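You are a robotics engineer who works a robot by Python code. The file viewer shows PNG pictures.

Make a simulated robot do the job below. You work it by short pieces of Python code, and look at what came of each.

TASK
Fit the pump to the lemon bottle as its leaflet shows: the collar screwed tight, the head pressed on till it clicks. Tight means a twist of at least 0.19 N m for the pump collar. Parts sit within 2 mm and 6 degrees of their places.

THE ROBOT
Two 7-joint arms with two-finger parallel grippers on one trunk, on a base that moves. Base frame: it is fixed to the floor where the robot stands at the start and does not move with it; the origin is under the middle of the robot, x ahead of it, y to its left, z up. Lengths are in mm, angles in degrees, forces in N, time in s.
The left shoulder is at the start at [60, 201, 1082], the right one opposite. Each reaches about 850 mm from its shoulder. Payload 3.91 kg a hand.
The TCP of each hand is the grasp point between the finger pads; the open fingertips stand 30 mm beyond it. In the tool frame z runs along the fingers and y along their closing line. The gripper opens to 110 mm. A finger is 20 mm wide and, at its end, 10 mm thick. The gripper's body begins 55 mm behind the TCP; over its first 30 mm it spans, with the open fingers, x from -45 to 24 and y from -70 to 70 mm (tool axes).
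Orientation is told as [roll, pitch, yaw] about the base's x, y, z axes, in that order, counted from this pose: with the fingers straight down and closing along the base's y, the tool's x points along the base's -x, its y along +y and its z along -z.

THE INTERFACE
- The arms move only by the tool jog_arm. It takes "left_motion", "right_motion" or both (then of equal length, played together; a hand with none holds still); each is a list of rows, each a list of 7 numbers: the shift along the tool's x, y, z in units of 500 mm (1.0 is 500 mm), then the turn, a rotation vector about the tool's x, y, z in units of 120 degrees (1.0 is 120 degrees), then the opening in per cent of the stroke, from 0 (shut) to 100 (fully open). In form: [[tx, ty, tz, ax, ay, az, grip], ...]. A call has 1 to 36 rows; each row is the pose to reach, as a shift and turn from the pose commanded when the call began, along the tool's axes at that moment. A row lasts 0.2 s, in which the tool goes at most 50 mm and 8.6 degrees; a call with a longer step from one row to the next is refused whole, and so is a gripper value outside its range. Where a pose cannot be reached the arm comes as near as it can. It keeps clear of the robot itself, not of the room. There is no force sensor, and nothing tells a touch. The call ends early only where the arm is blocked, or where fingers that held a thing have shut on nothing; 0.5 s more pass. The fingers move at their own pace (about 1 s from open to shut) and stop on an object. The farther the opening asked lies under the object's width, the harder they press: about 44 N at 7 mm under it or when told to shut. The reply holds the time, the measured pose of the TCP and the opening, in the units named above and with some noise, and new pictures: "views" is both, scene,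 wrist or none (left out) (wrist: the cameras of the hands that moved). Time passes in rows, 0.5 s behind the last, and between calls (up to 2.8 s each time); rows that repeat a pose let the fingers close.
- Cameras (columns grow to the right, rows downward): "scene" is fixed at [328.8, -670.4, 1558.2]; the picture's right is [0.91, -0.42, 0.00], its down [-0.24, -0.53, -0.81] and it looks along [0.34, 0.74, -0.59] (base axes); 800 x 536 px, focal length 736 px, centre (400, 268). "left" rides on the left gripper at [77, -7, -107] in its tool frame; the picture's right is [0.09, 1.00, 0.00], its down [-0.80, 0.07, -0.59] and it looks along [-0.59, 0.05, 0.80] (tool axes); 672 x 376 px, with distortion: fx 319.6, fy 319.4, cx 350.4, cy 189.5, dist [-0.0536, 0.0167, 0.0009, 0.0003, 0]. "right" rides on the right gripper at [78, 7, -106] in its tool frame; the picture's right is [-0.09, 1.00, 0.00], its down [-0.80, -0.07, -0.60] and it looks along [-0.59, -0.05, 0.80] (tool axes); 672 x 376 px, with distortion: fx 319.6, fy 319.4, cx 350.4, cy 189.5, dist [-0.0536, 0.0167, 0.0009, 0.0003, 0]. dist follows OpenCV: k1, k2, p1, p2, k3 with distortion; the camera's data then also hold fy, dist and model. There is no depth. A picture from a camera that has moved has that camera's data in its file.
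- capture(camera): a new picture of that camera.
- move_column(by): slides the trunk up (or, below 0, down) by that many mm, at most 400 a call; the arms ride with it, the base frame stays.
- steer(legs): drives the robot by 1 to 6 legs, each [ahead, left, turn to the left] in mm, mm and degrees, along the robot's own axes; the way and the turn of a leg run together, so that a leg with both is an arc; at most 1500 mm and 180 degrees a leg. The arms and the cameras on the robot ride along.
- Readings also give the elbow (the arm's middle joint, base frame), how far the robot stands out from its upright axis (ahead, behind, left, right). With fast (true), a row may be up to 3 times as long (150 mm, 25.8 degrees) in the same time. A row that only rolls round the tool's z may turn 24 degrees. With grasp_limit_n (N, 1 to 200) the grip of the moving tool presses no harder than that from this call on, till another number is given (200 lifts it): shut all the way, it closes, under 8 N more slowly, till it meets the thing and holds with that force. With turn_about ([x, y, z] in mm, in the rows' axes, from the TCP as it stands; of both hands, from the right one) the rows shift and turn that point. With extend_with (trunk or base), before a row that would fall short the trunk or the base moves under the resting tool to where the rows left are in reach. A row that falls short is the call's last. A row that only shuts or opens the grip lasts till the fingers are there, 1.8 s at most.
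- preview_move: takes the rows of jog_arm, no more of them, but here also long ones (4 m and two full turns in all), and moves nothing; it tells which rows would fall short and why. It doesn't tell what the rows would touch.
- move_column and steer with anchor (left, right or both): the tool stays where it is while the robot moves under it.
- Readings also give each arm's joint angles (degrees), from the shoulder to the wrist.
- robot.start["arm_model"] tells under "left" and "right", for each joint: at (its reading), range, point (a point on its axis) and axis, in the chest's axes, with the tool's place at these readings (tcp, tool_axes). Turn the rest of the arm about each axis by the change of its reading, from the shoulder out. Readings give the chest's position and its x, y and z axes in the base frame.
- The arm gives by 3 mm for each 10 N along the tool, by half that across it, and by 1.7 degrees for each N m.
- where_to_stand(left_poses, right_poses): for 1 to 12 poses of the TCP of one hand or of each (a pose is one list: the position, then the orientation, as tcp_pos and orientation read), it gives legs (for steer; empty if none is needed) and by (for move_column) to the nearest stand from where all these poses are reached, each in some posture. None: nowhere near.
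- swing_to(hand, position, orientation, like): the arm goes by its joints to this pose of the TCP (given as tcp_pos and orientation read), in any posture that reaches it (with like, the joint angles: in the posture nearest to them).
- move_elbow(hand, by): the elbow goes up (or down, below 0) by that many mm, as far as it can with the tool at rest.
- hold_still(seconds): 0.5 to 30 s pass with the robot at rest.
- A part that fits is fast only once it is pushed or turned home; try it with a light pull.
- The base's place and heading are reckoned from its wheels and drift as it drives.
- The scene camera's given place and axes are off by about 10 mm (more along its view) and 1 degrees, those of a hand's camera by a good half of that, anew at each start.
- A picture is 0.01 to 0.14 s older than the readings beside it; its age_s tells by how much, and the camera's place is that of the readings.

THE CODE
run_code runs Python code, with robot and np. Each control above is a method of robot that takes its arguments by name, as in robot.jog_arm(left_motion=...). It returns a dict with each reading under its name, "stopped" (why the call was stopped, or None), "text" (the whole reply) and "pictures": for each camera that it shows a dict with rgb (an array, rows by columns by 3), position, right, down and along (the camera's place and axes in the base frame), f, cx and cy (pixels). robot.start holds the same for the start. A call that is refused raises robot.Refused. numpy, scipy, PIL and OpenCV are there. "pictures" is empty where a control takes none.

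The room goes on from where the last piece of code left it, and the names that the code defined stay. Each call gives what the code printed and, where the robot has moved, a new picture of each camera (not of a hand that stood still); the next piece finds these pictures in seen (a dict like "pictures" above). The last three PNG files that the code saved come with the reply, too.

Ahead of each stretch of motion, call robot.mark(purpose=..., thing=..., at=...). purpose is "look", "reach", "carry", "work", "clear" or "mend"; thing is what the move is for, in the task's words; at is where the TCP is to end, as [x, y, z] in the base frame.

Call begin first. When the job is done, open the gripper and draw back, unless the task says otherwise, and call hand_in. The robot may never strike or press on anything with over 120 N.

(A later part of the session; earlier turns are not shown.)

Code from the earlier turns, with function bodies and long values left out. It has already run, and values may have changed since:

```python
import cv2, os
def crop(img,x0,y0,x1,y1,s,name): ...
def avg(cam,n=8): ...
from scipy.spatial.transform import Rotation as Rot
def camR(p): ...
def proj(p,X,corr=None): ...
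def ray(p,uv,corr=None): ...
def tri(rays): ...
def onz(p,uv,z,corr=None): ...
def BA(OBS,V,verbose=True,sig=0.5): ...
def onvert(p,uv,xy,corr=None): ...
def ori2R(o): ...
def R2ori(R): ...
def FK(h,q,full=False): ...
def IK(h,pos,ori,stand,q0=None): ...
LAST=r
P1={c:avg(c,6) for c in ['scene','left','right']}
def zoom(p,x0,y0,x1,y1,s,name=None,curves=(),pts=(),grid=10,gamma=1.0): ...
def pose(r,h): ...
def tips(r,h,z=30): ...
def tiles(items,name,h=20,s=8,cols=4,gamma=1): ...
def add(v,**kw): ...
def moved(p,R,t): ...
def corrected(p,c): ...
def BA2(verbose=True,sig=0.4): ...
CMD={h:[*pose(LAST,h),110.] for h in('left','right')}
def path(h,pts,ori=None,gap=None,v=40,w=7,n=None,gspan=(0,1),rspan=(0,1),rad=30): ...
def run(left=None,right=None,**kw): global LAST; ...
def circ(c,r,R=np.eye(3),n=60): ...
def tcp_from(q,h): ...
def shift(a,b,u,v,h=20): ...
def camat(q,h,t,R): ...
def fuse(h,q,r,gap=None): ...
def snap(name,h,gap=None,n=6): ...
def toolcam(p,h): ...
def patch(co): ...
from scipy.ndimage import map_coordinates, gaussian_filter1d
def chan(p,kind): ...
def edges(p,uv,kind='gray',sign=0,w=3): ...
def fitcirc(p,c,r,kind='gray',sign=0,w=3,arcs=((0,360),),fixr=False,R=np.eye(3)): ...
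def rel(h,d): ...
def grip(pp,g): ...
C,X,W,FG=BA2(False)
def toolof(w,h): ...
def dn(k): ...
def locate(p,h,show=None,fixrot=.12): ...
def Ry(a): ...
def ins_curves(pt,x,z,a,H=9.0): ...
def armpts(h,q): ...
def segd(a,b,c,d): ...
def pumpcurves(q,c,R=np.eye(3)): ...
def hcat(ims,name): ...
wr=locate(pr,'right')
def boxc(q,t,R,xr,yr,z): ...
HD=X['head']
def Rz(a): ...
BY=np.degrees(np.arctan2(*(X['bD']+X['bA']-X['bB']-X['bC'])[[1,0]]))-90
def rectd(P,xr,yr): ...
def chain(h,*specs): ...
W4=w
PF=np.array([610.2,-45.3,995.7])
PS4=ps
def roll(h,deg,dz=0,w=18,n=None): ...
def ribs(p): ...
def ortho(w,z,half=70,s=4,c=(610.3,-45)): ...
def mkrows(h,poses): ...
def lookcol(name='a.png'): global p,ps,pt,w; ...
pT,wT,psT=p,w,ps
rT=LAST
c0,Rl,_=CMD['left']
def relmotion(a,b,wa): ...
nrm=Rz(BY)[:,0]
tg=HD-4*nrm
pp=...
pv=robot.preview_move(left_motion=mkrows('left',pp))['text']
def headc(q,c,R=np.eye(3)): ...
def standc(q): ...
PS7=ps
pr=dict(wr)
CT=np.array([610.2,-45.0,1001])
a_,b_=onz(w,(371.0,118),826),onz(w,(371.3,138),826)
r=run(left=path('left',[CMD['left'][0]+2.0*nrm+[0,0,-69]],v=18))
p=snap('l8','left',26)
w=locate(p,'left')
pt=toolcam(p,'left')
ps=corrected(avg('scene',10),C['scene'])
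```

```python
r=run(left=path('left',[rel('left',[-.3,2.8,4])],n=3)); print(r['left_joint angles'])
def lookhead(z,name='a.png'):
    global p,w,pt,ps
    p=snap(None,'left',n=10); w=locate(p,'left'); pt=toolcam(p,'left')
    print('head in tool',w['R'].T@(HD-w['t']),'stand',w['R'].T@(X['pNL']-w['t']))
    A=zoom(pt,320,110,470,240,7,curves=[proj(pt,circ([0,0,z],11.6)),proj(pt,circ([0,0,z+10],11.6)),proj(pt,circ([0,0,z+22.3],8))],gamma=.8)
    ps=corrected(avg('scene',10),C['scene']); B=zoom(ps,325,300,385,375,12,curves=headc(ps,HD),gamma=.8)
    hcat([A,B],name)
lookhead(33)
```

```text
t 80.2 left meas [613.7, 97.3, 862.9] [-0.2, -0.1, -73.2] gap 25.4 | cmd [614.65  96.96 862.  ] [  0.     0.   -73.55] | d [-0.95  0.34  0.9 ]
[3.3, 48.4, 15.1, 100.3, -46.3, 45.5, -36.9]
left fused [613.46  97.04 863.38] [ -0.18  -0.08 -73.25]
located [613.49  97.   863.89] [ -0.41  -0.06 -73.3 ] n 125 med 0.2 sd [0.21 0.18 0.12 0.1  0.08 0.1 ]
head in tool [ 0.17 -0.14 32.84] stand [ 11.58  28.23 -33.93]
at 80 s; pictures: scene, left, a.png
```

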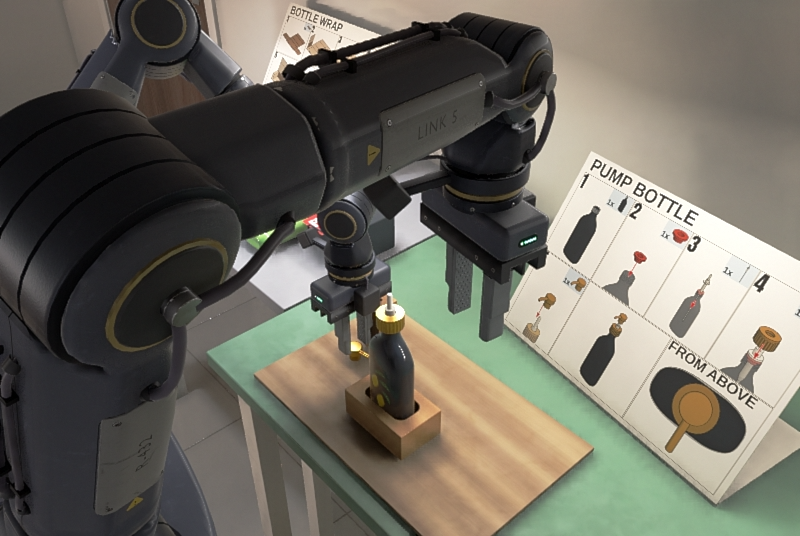

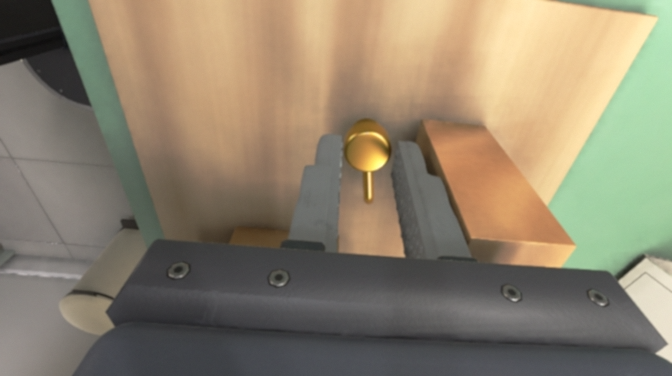

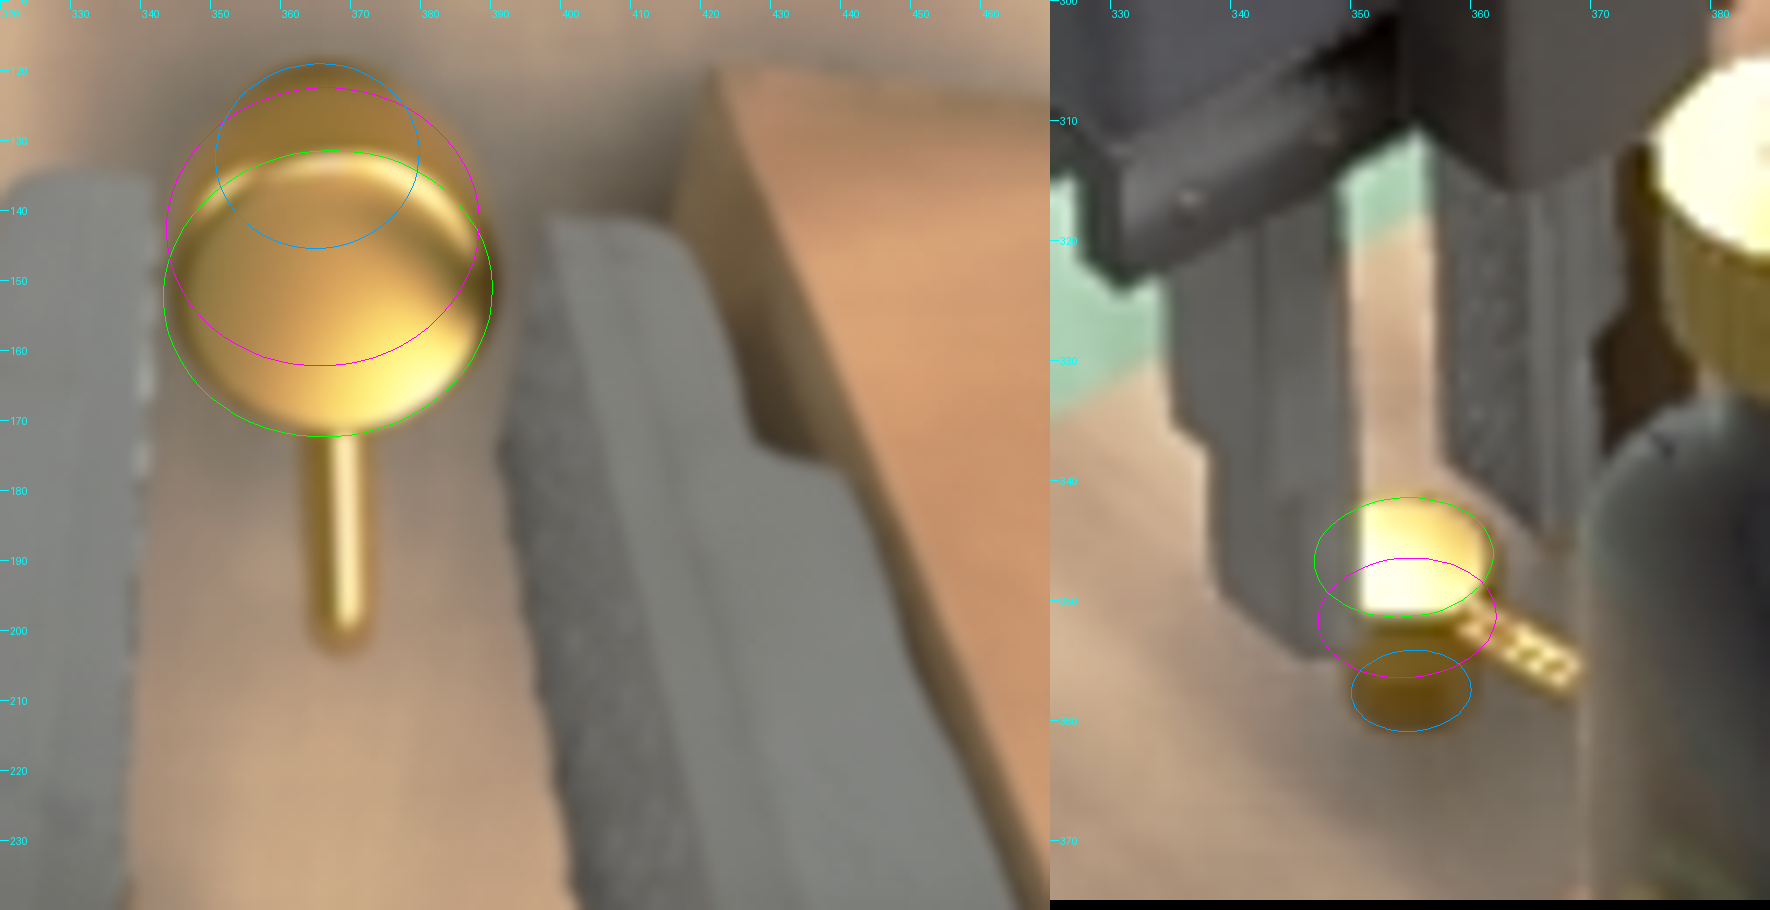

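```python
r=run(left=path('left',[rel('left',[0.1,-0.2,15])],n=4)); print(r['left_joint angles'])
lookhead(18); HPRE=(p,w,pt,ps)
```

```text
t 81.3 left meas [611.9, 97.6, 848.7] [-0.2, -0.1, -73.2] gap 25.4 | cmd [614.43  97.   847.  ] [  0.     0.   -73.55] | d [-2.53  0.6   1.7 ]
[3.2, 50.2, 14.0, 100.3, -47.5, 43.6, -36.0]
left fused [612.51  97.15 848.28] [ -0.2   -0.08 -73.22]
located [613.03  97.09 849.34] [ -0.46  -0.08 -73.27] n 110 med 0.15 sd [0.18 0.15 0.11 0.1  0.07 0.1 ]
head in tool [-0.06  0.19 18.29] stand [ 11.32  28.51 -48.51]
at 81 s; pictures: scene, left, a.png
```

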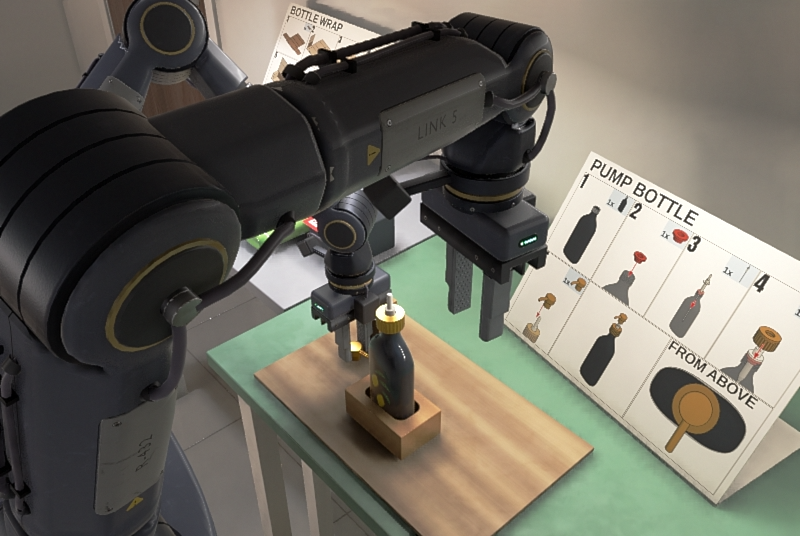

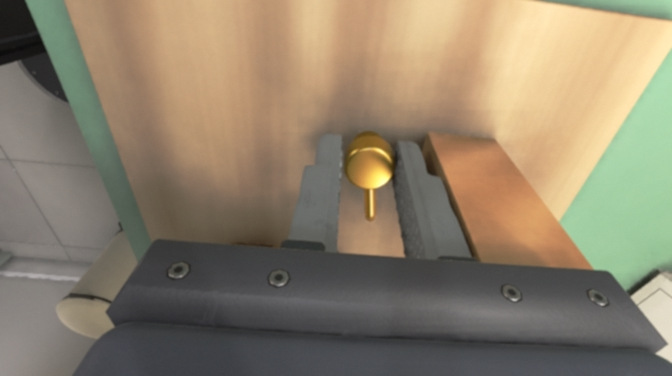

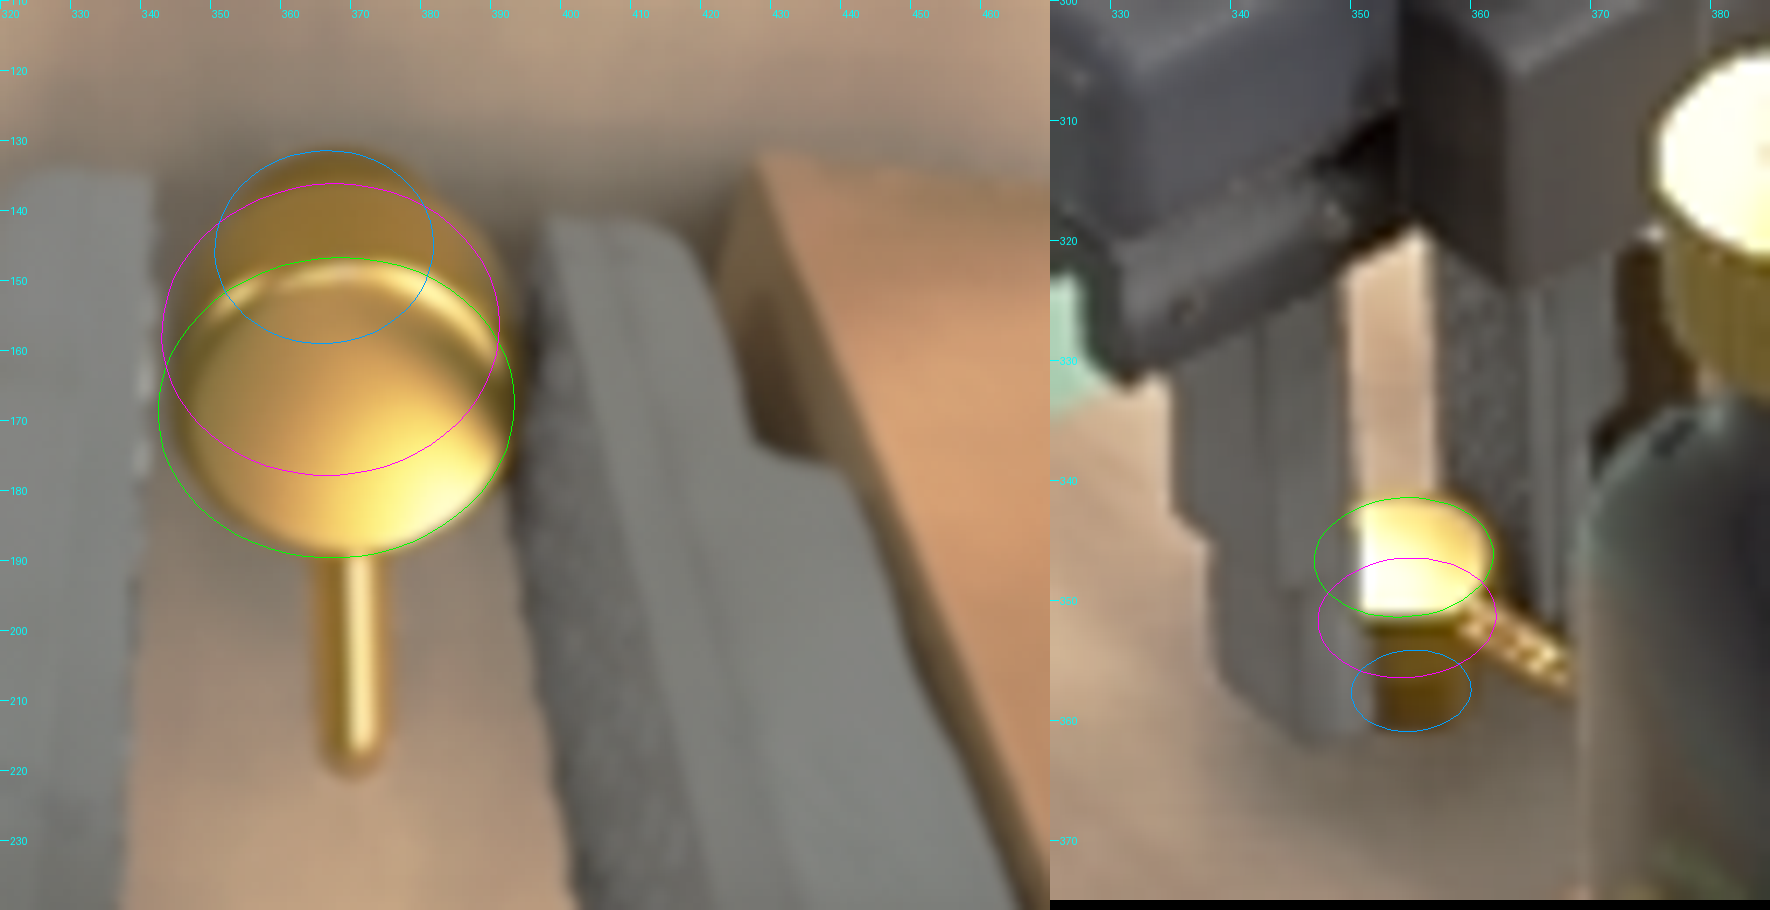

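```python
c0,Rl,_=CMD['left']
r=run(left=[(c0,Rl,0)],grasp_limit_n=6)
lookhead(18); HG=(p,w,pt,ps)
def se(a,b,n):
    t=np.linspace(0,2*np.pi,720); return np.c_[b*np.sign(np.cos(t))*abs(np.cos(t))**(2/n),a*np.sign(np.sin(t))*abs(np.sin(t))**(2/n),0*t]
def vedge(q,u0,v0,v1,hw=4):
    a=((q['rgb'][v0:v1,u0-hw:u0+hw+1]/255.)**1.0).mean(0); g=np.linalg.norm(np.diff(a,axis=0),axis=1); i=np.argmax(g[1:-1])+1
    return u0-hw+1+np.dot(g[i-1:i+2],np.arange(i-1,i+2))/g[i-1:i+2].sum()
for nm,q in(('start',P1['scene']),('pump in',PS4),('now',PS7)):
    l=vedge(q,369,360,372); r_=vedge(q,415,367,388); print(nm,l,r_,r_-l)
for a,b,n in((36,18,2.7),(37,18,2.7),(36.5,18,3),(37,17.5,2.5)):
    out=[]
    for yw in(16.5,14,12,10,8):
        Pp=se(a,b,n)@Rz(yw).T+[610.3,-45,0]; out.append(proj(PS7,Pp+[0,0,918])[:,0].max()-proj(PS7,Pp+[0,0,893])[:,0].min())
    print(a,b,n,np.array(out))
```

```text
t 82.3 left meas [612.2, 97.6, 848.3] [-0.2, -0.1, -73.2] gap 23.2 | cmd [614.43  97.   847.  ] [  0.     0.   -73.55] | d [-2.23  0.6   1.3 ]
left fused [612.85  97.15 847.91] [ -0.23  -0.07 -73.22]
located [613.44  97.03 848.68] [ -0.49  -0.07 -73.28] n 108 med 0.14 sd [0.18 0.15 0.11 0.1  0.07 0.1 ]
head in tool [ 0.11 -0.18 17.64] stand [ 11.51  28.11 -49.17]
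start 369.0027761309237 415.5806953766408 46.57791924571711
pump in 368.968499993908 415.59094212803404 46.62244213412606
now 369.9571036591023 413.9236427797595 43.96653912065722
36 18 2.7 [45.49 44.36 43.42 42.47 41.49]
37 18 2.7 [46.39 45.2  44.22 43.21 42.19]
36.5 18 3 [46.99 45.84 44.89 43.91 42.9 ]
37 17.5 2.5 [45.23 44.   42.99 41.96 40.91]
at 82 s; pictures: scene, a.png
```

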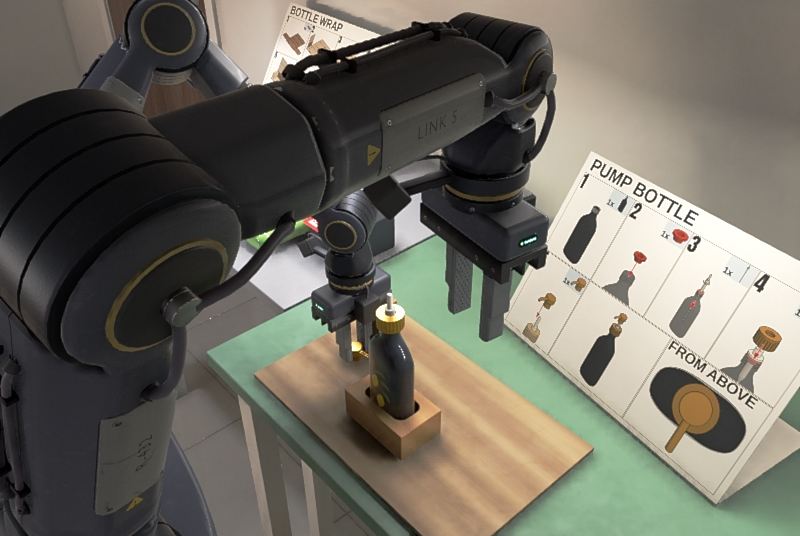

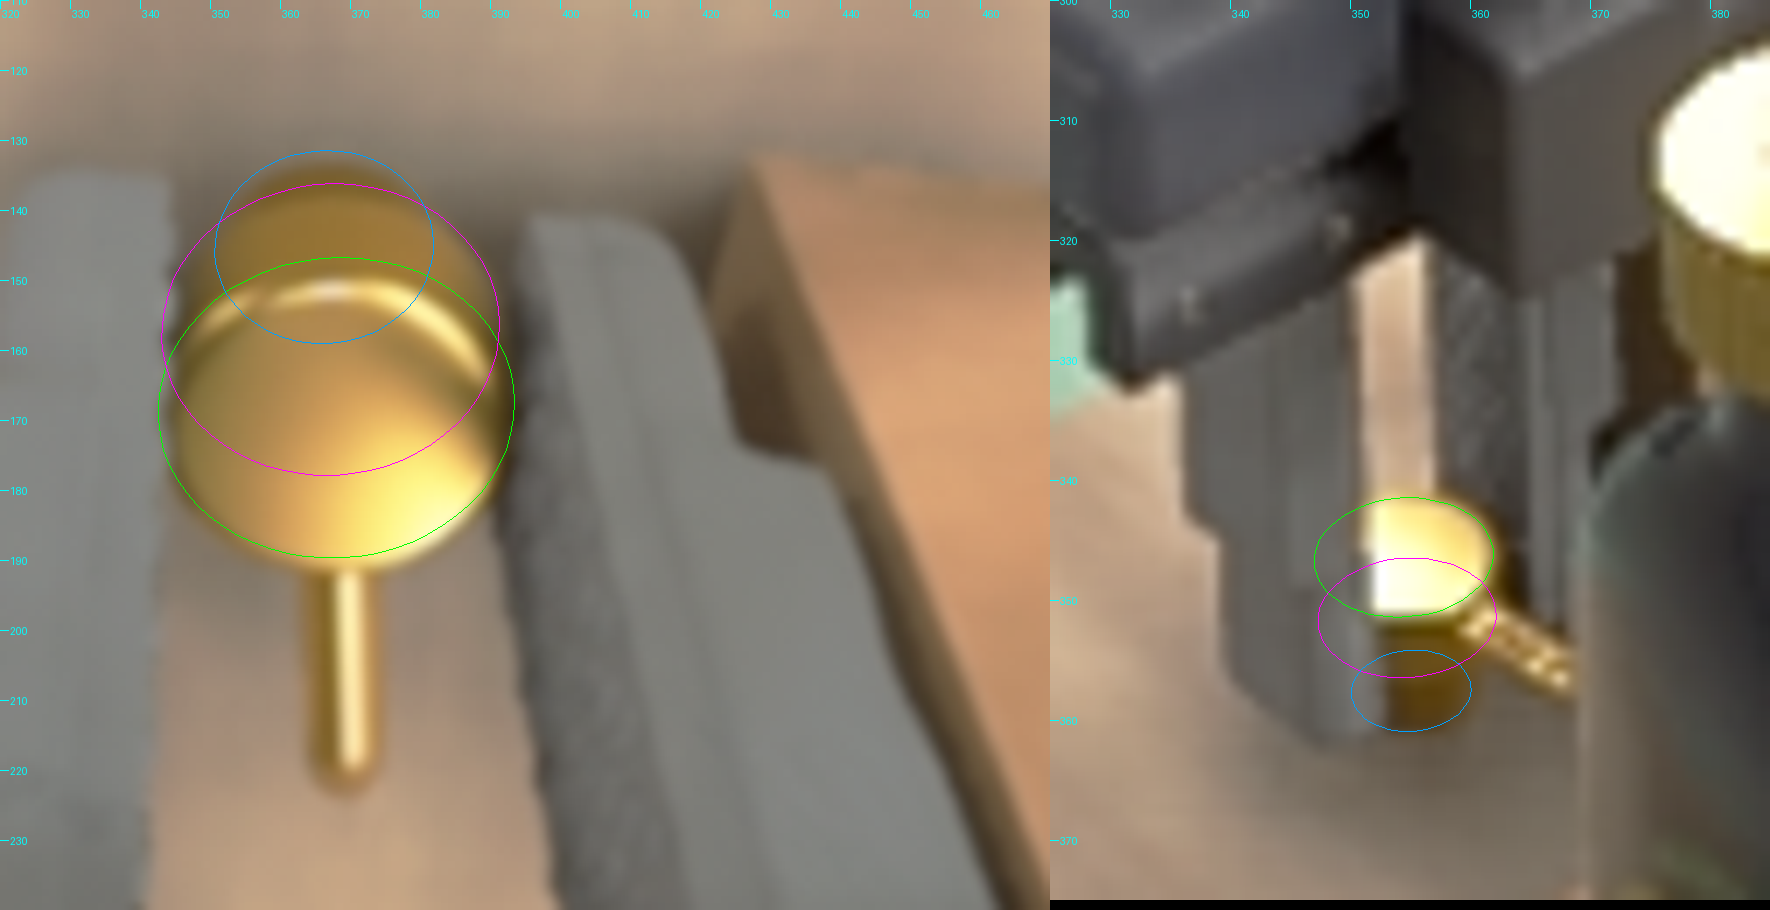

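```python
def nozzle(pt,z=23,rows=range(195,215)):
    out=[]
    for v in rows:
        s=chan(pt,'b')[v,356:382]; s2=gaussian_filter1d(chan(pt,'b')[v,356:382]/chan(pt,'r')[v,356:382],.7); g=np.diff(s2)
        i=np.argmin(g[2:10])+2; j=np.argmax(g[15:23])+15
        f=lambda k:356+1+k+0.5*(g[k-1]-g[k+1])/(g[k-1]-2*g[k]+g[k+1])
        out.append((onz(pt,(f(i),v+.5),z)+onz(pt,(f(j),v+.5),z))/2)
    return np.array(out)
N=nozzle(pt); HT=np.array([-.85,0,17.7]); m=N.mean(0)-HT
print(N[[0,-1]],'by centre',np.degrees(np.arctan2(m[1],-m[0])),'by slope',np.degrees(np.arctan(-np.polyfit(N[:,0],N[:,1],1)[0])))
YAW=-168.9-8.6-0.25
STEM=np.array([609.8,-45.0,1027.8])
tg=STEM-ori2R([0,0,YAW])@[-.85,0,0]+[1.0,0,0]
c0=CMD['left'][0]
pp=path('left',[c0-2*nrm+[0,0,15],c0-5*nrm+[0,0,230],[tg[0],tg[1]+20,1094],[tg[0],tg[1],1089]],ori=[0,0,YAW],rspan=(.3,.95),rad=45,w=8.3,v=36)
for t,R,g in pp[::2]: print(t,R2ori(R)[2].round())
pv=robot.preview_move(left_motion=mkrows('left',pp))['text']; print(len(pp),pv); assert 'every row' in pv
robot.mark(purpose='carry',thing='pump head',at=[610.6,-45,1068])
r=run(left=pp); print(r['left_joint angles'])
def lookfit(name='a.png'):
    global p,w,pt,ps,pr
    p=snap(None,'left',n=10); w=locate(p,'left'); pt=toolcam(p,'left')
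    print('stem in tool',w['R'].T@(STEM-w['t']))
    hc=[proj(pt,circ(HT,11.6)),proj(pt,circ(HT+[0,0,22.3],8))]
    A=zoom(w,320,70,420,230,7,curves=pumpcurves(w,STEM-[0,0,32])[:2]+hc,gamma=.8)
    ps=corrected(avg('scene',10),C['scene']); hw=w['t']+w['R']@HT
    B=zoom(ps,358,255,418,340,13,curves=pumpcurves(ps,STEM-[0,0,32])[:2]+[proj(ps,circ(hw,11.6)),proj(ps,circ(hw-[0,0,22.3],8))],gamma=.8)
    hcat([A,B],name)
lookfit(); HF=[(p,w,pt,ps)]
```

```text
[[-18.68   3.17  23.  ]
 [-31.14   5.26  23.  ]] by centre 10.039267086488534 by slope 9.779188897814016
[614.25  96.95 848.4 ] -74.0
[613.07  96.6  859.62] -74.0
[612.33  96.38 882.18] -74.0
[611.79  96.22 915.7 ] -74.0
[611.3   96.08 952.39] -74.0
[610.81  95.93 989.08] -89.0
[ 610.32   95.79 1025.77] -106.0
[ 609.97   88.73 1061.26] -122.0
[ 610.24   59.44 1081.62] -138.0
[ 610.84   23.19 1087.21] -155.0
[ 611.37  -10.07 1091.29] -170.0
[ 611.64  -32.61 1091.9 ] -178.0
[ 611.65  -43.6  1089.34] -178.0
26 every row is in reach
t 87.8 left meas [609.2, -43.6, 1088.7] [0.1, 0.2, -177.6] gap 23.2 | cmd [ 611.65  -44.97 1089.  ] [   0.      0.   -177.75] | d [-2.45  1.37 -0.3 ]
[-6.2, 42.7, 45.9, 82.8, -42.9, 84.7, -126.3]
left fused [ 609.65  -44.14 1088.86] [   0.03    0.17 -177.62]
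located [ 609.94  -43.63 1089.4 ] [   0.01    0.2  -177.57] n 247 med 0.1 sd [0.54 0.43 0.25 0.07 0.1  0.07]
stem in tool [-0.41  1.35 61.6 ]
at 88 s; pictures: scene, left, a.png
```

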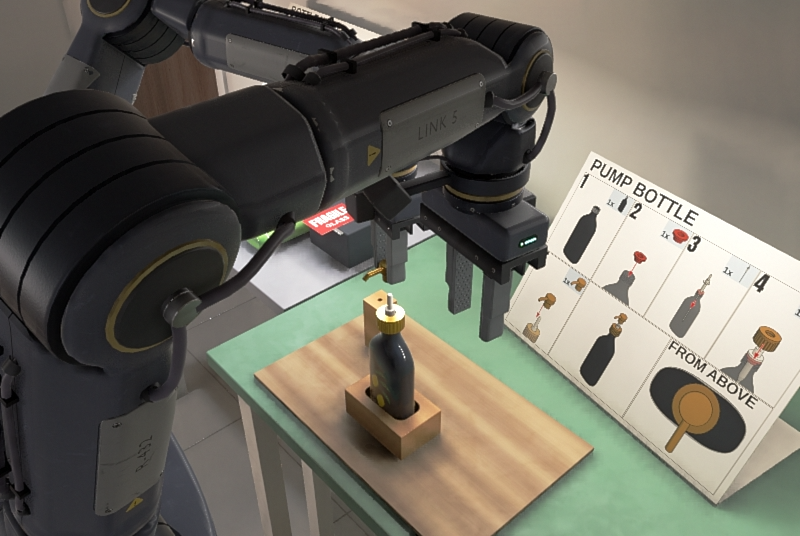

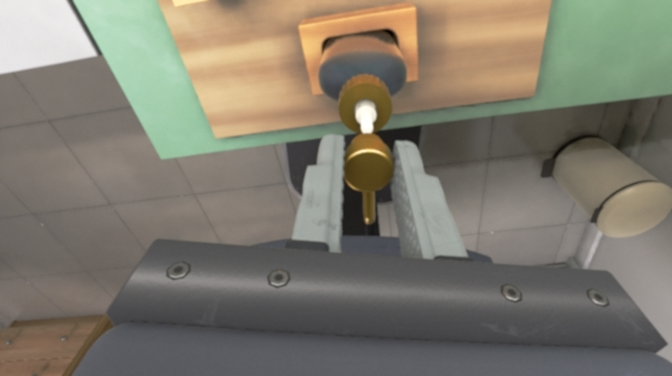

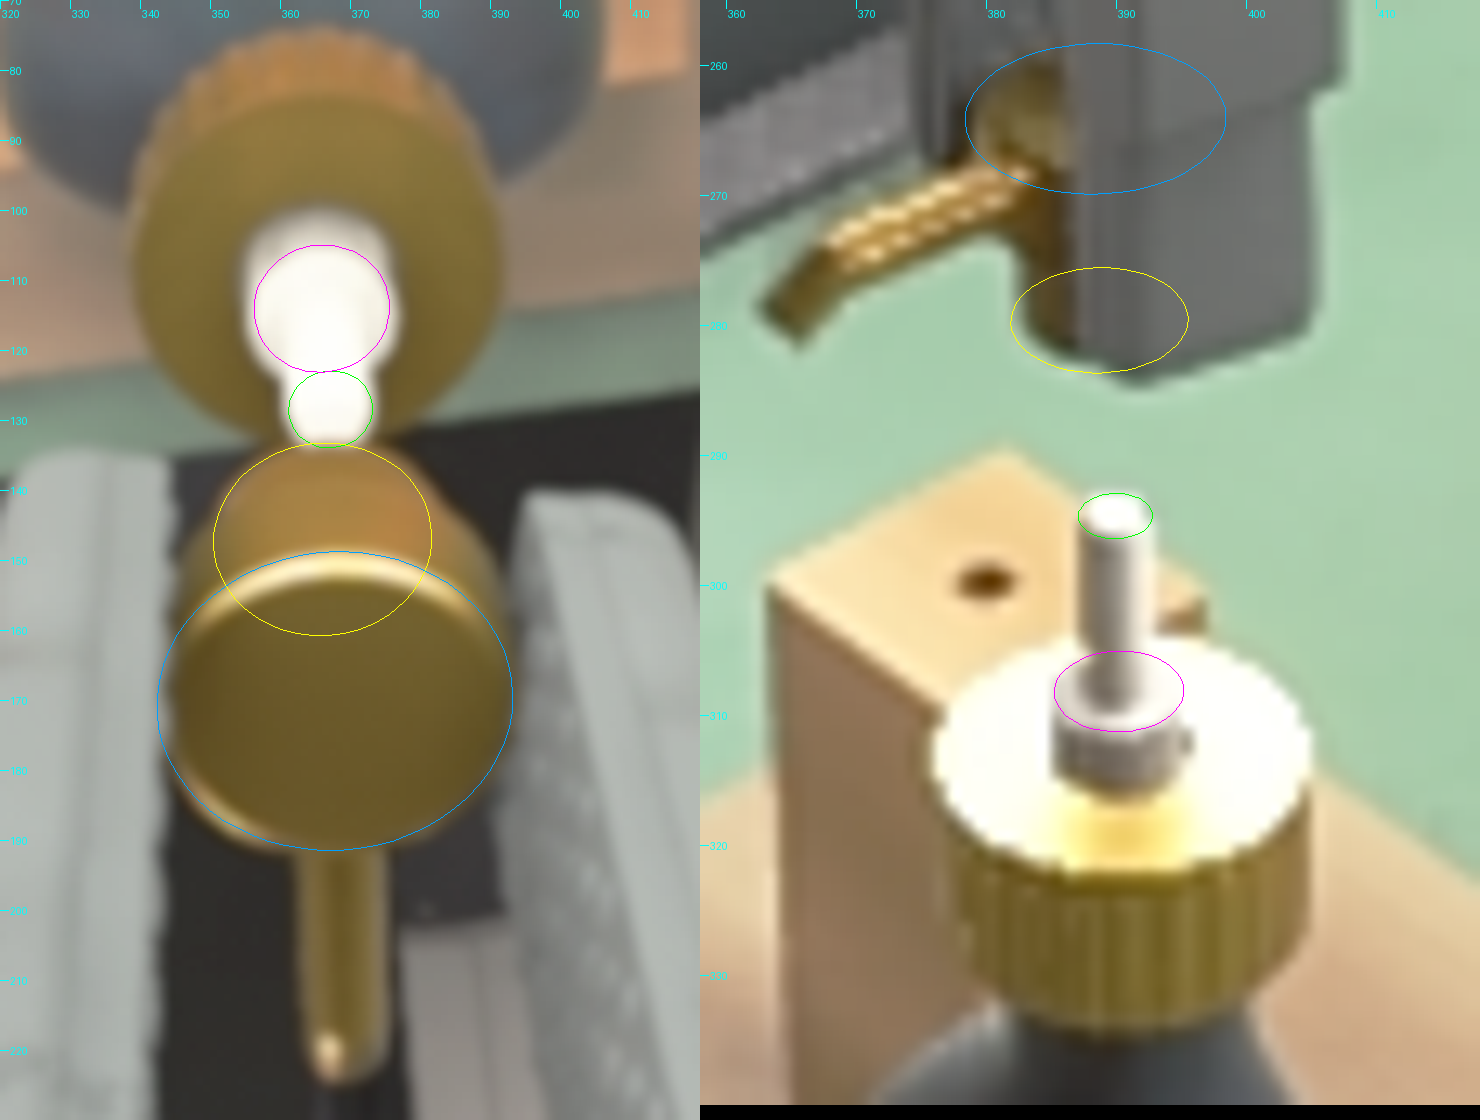

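```python
YAW-=0.8
r=run(left=path('left',[rel('left',[0,1.3,18.5])],ori=[0,0,YAW],n=4)); print(r['left_joint angles'])
lookfit(); HF.append((p,w,pt,ps))
w0=HF[0][1]
ims=[]
for yw in (11.1,):
    Pp=se(37,18,2.75)@Rz(yw).T+[610.0,-45,0]
    ims.append(zoom(w0,295,10,430,115,7,curves=[proj(w0,Pp+[0,0,925]),proj(w0,Pp+[0,0,851.7])]))
Pp=se(37,18,2.75)@Rz(16.5).T+[610.3,-45,0]
ims.append(zoom(W4,295,10,430,115,7,curves=[proj(W4,Pp+[0,0,925]),proj(W4,Pp+[0,0,851.7])]))
hcat(ims,'b.png')
```

```text
t 88.9 left meas [609.8, -46.5, 1070.4] [-0.1, 0.0, -178.3] gap 23.2 | cmd [ 611.7   -46.27 1070.5 ] [   0.      0.   -178.55] | d [-1.9  -0.23 -0.1 ]
[-5.9, 43.9, 45.2, 84.5, -43.8, 82.4, -126.2]
left fused [ 609.97  -46.95 1070.94] [  -0.08    0.   -178.33]
located [ 610.94  -46.53 1071.71] [  -0.03   -0.02 -178.38] n 275 med 0.12 sd [0.43 0.4  0.22 0.07 0.09 0.06]
stem in tool [-1.09 -1.54 43.91]
at 89 s; pictures: scene, left, a.png, b.png
```

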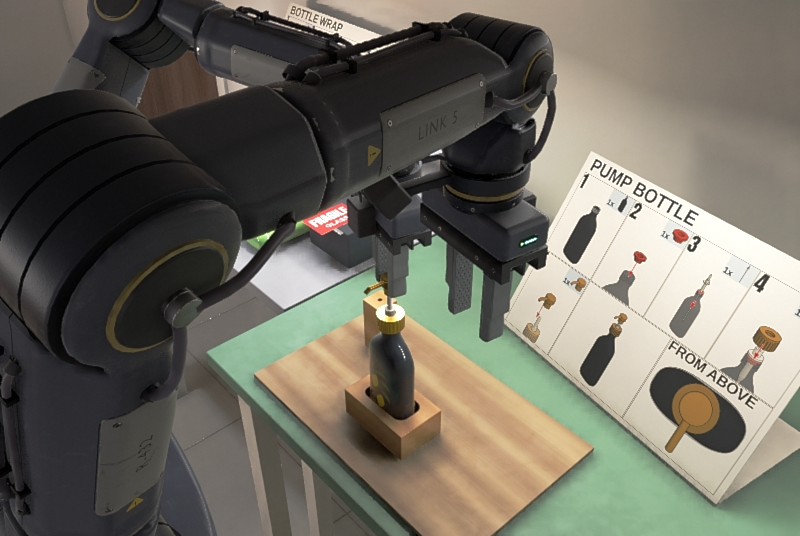

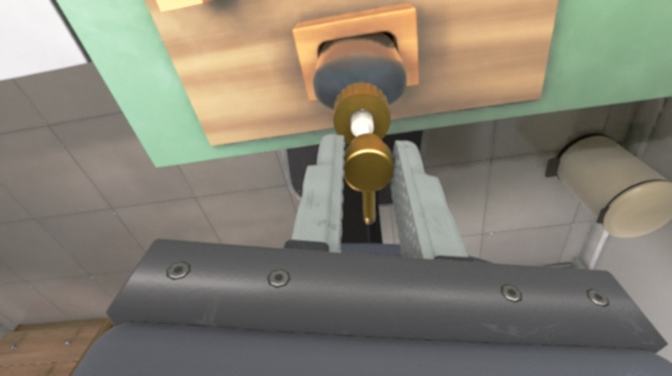

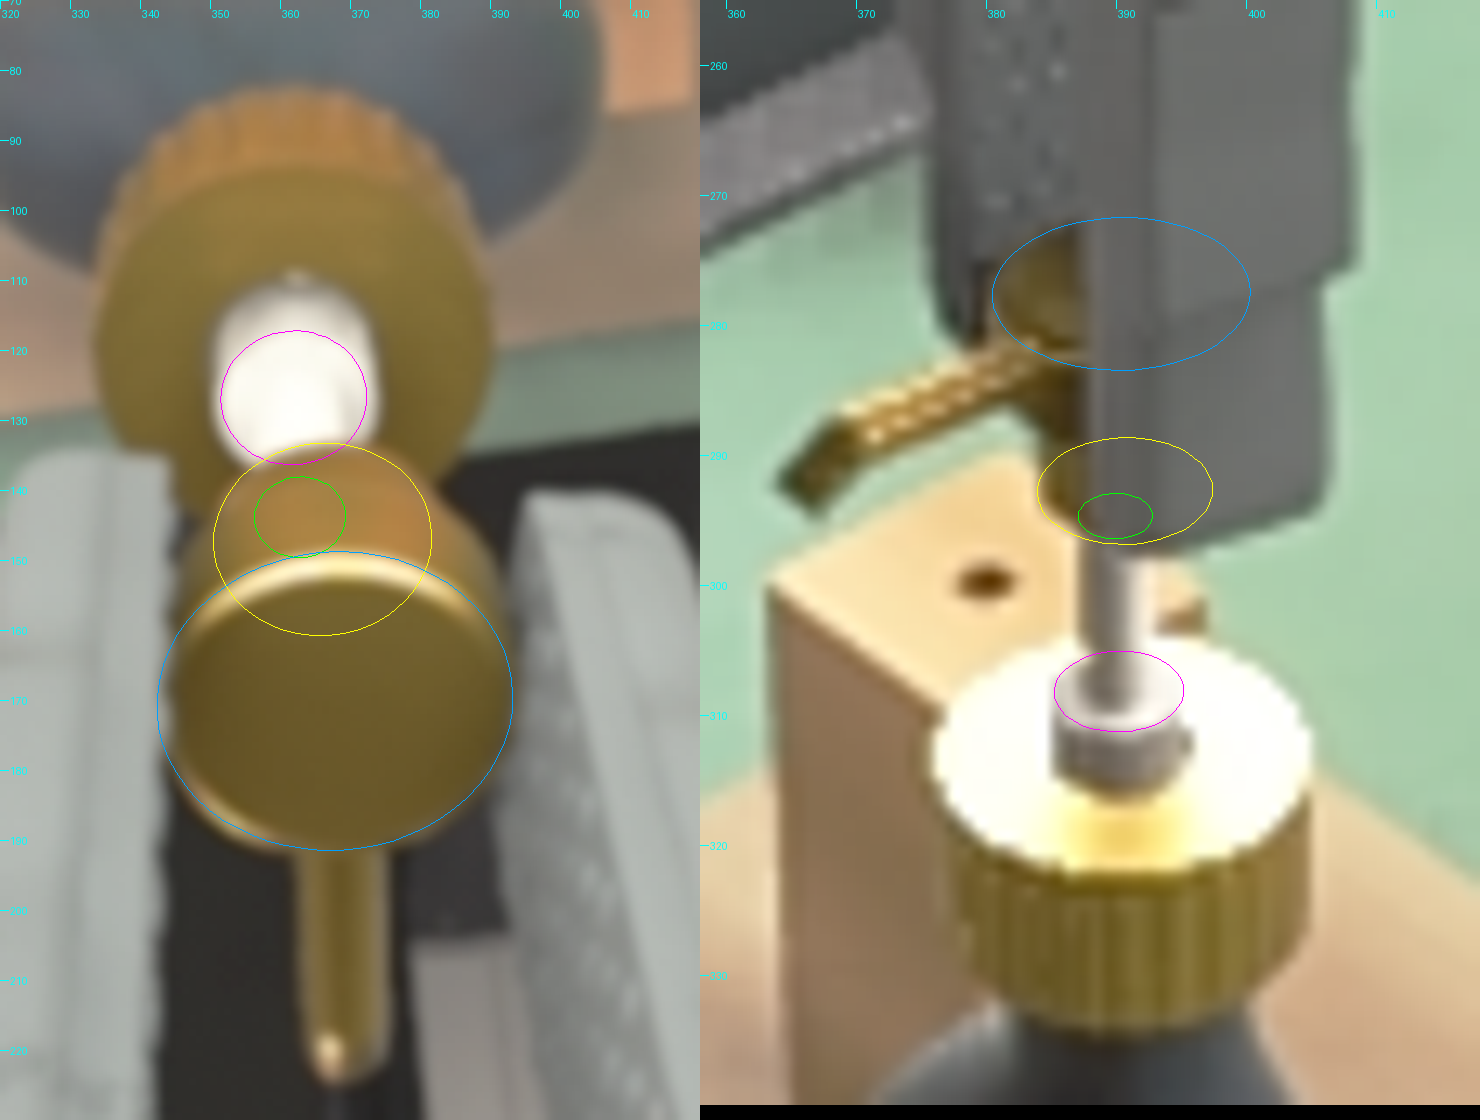

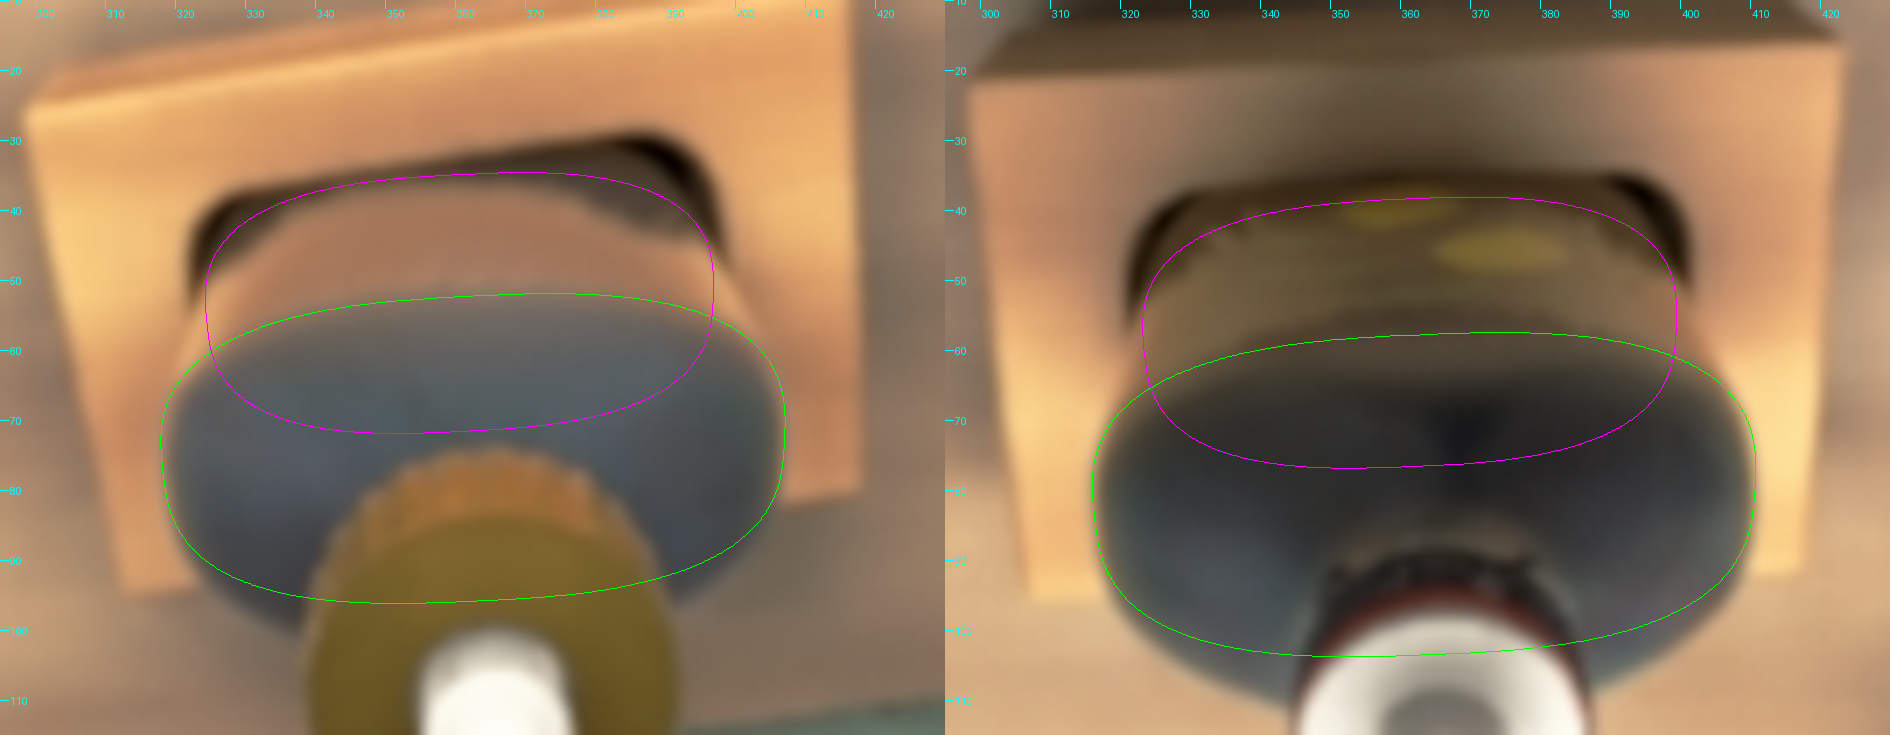

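```python
r=run(left=path('left',[rel('left',[-.2,-1.3,1.8])],n=2)); print(r['left_joint angles'])
lookfit(); HF.append((p,w,pt,ps))
```

```text
t 89.8 left meas [609.8, -45.3, 1068.5] [-0.1, 0.0, -178.2] gap 23.2 | cmd [ 611.47  -44.97 1068.7 ] [   0.      0.   -178.55] | d [-1.67 -0.33 -0.2 ]
[-5.6, 43.9, 45.1, 84.9, -44.0, 82.0, -126.2]
left fused [ 610.89  -45.01 1068.88] [  -0.16    0.04 -178.27]
located [ 611.3   -45.1  1069.08] [  -0.06   -0.02 -178.34] n 274 med 0.1 sd [0.4  0.39 0.21 0.07 0.08 0.06]
stem in tool [-1.49 -0.1  41.28]
at 90 s; pictures: scene, a.png
```

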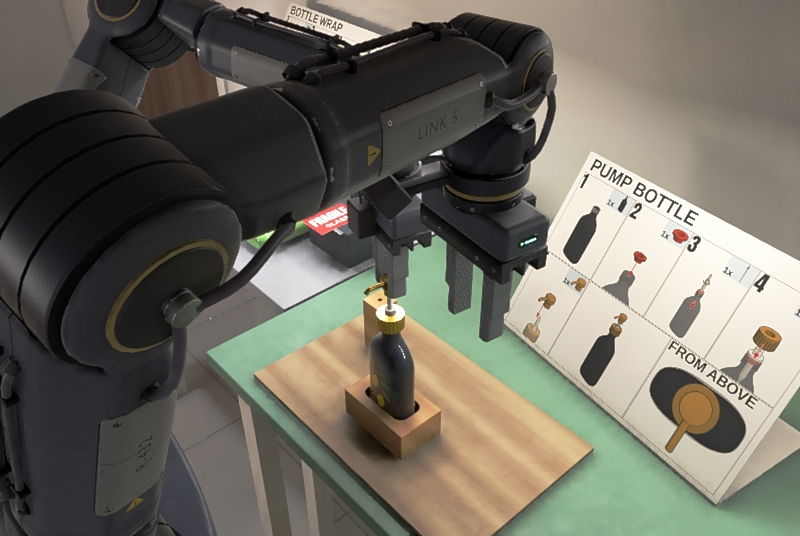

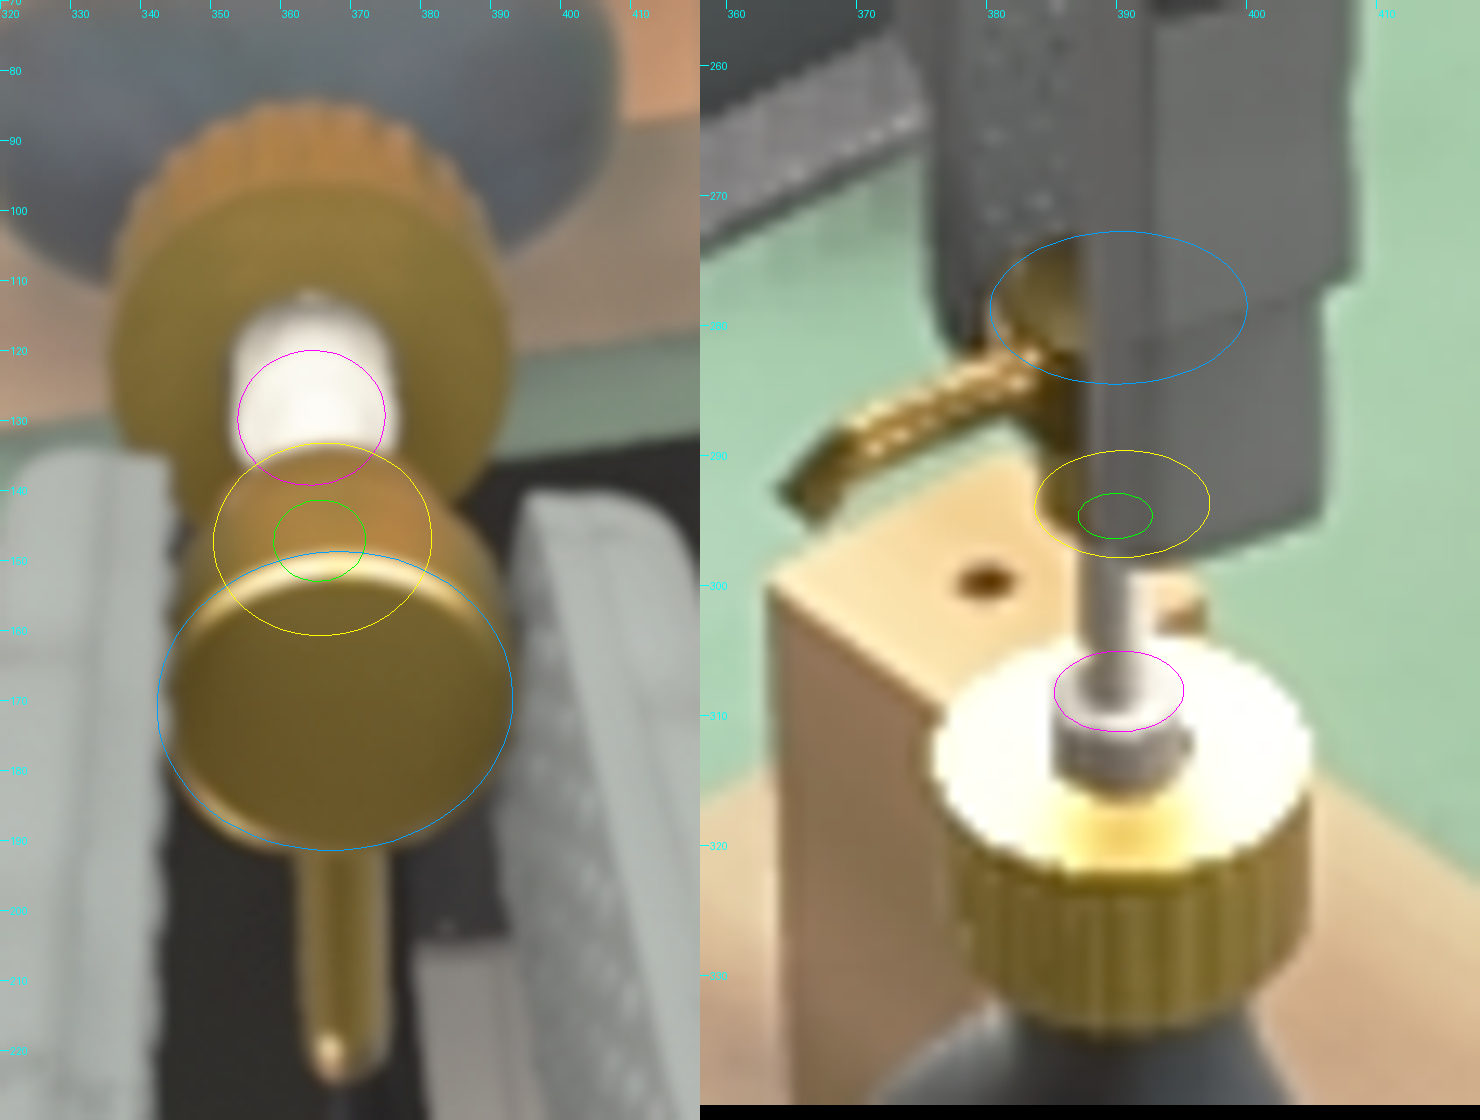

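```python
Rl=CMD['left'][1]
r=run(left=[(rel('left',d),Rl,0) for d in([-.6,-.1,.2],[-.6,-.1,1.4],[-.6,-.1,3.4],[-.6,-.1,5.2])]); print(r['left_joint angles'])
lookfit(); HF.append((p,w,pt,ps))
```

```text
t 90.8 left meas [609.5, -44.4, 1065.1] [0.0, 0.1, -178.3] gap 23.2 | cmd [ 610.87  -44.89 1063.5 ] [   0.      0.   -178.55] | d [-1.37  0.49  1.6 ]
[-5.4, 44.1, 45.0, 85.4, -44.2, 81.3, -126.1]
left fused [ 609.82  -44.49 1065.24] [  -0.05    0.06 -178.36]
located [ 610.57  -44.52 1065.19] [   0.02    0.04 -178.36] n 275 med 0.11 sd [0.39 0.38 0.21 0.06 0.08 0.06]
stem in tool [-0.81  0.45 37.39]
at 91 s; pictures: scene, left, a.png
```

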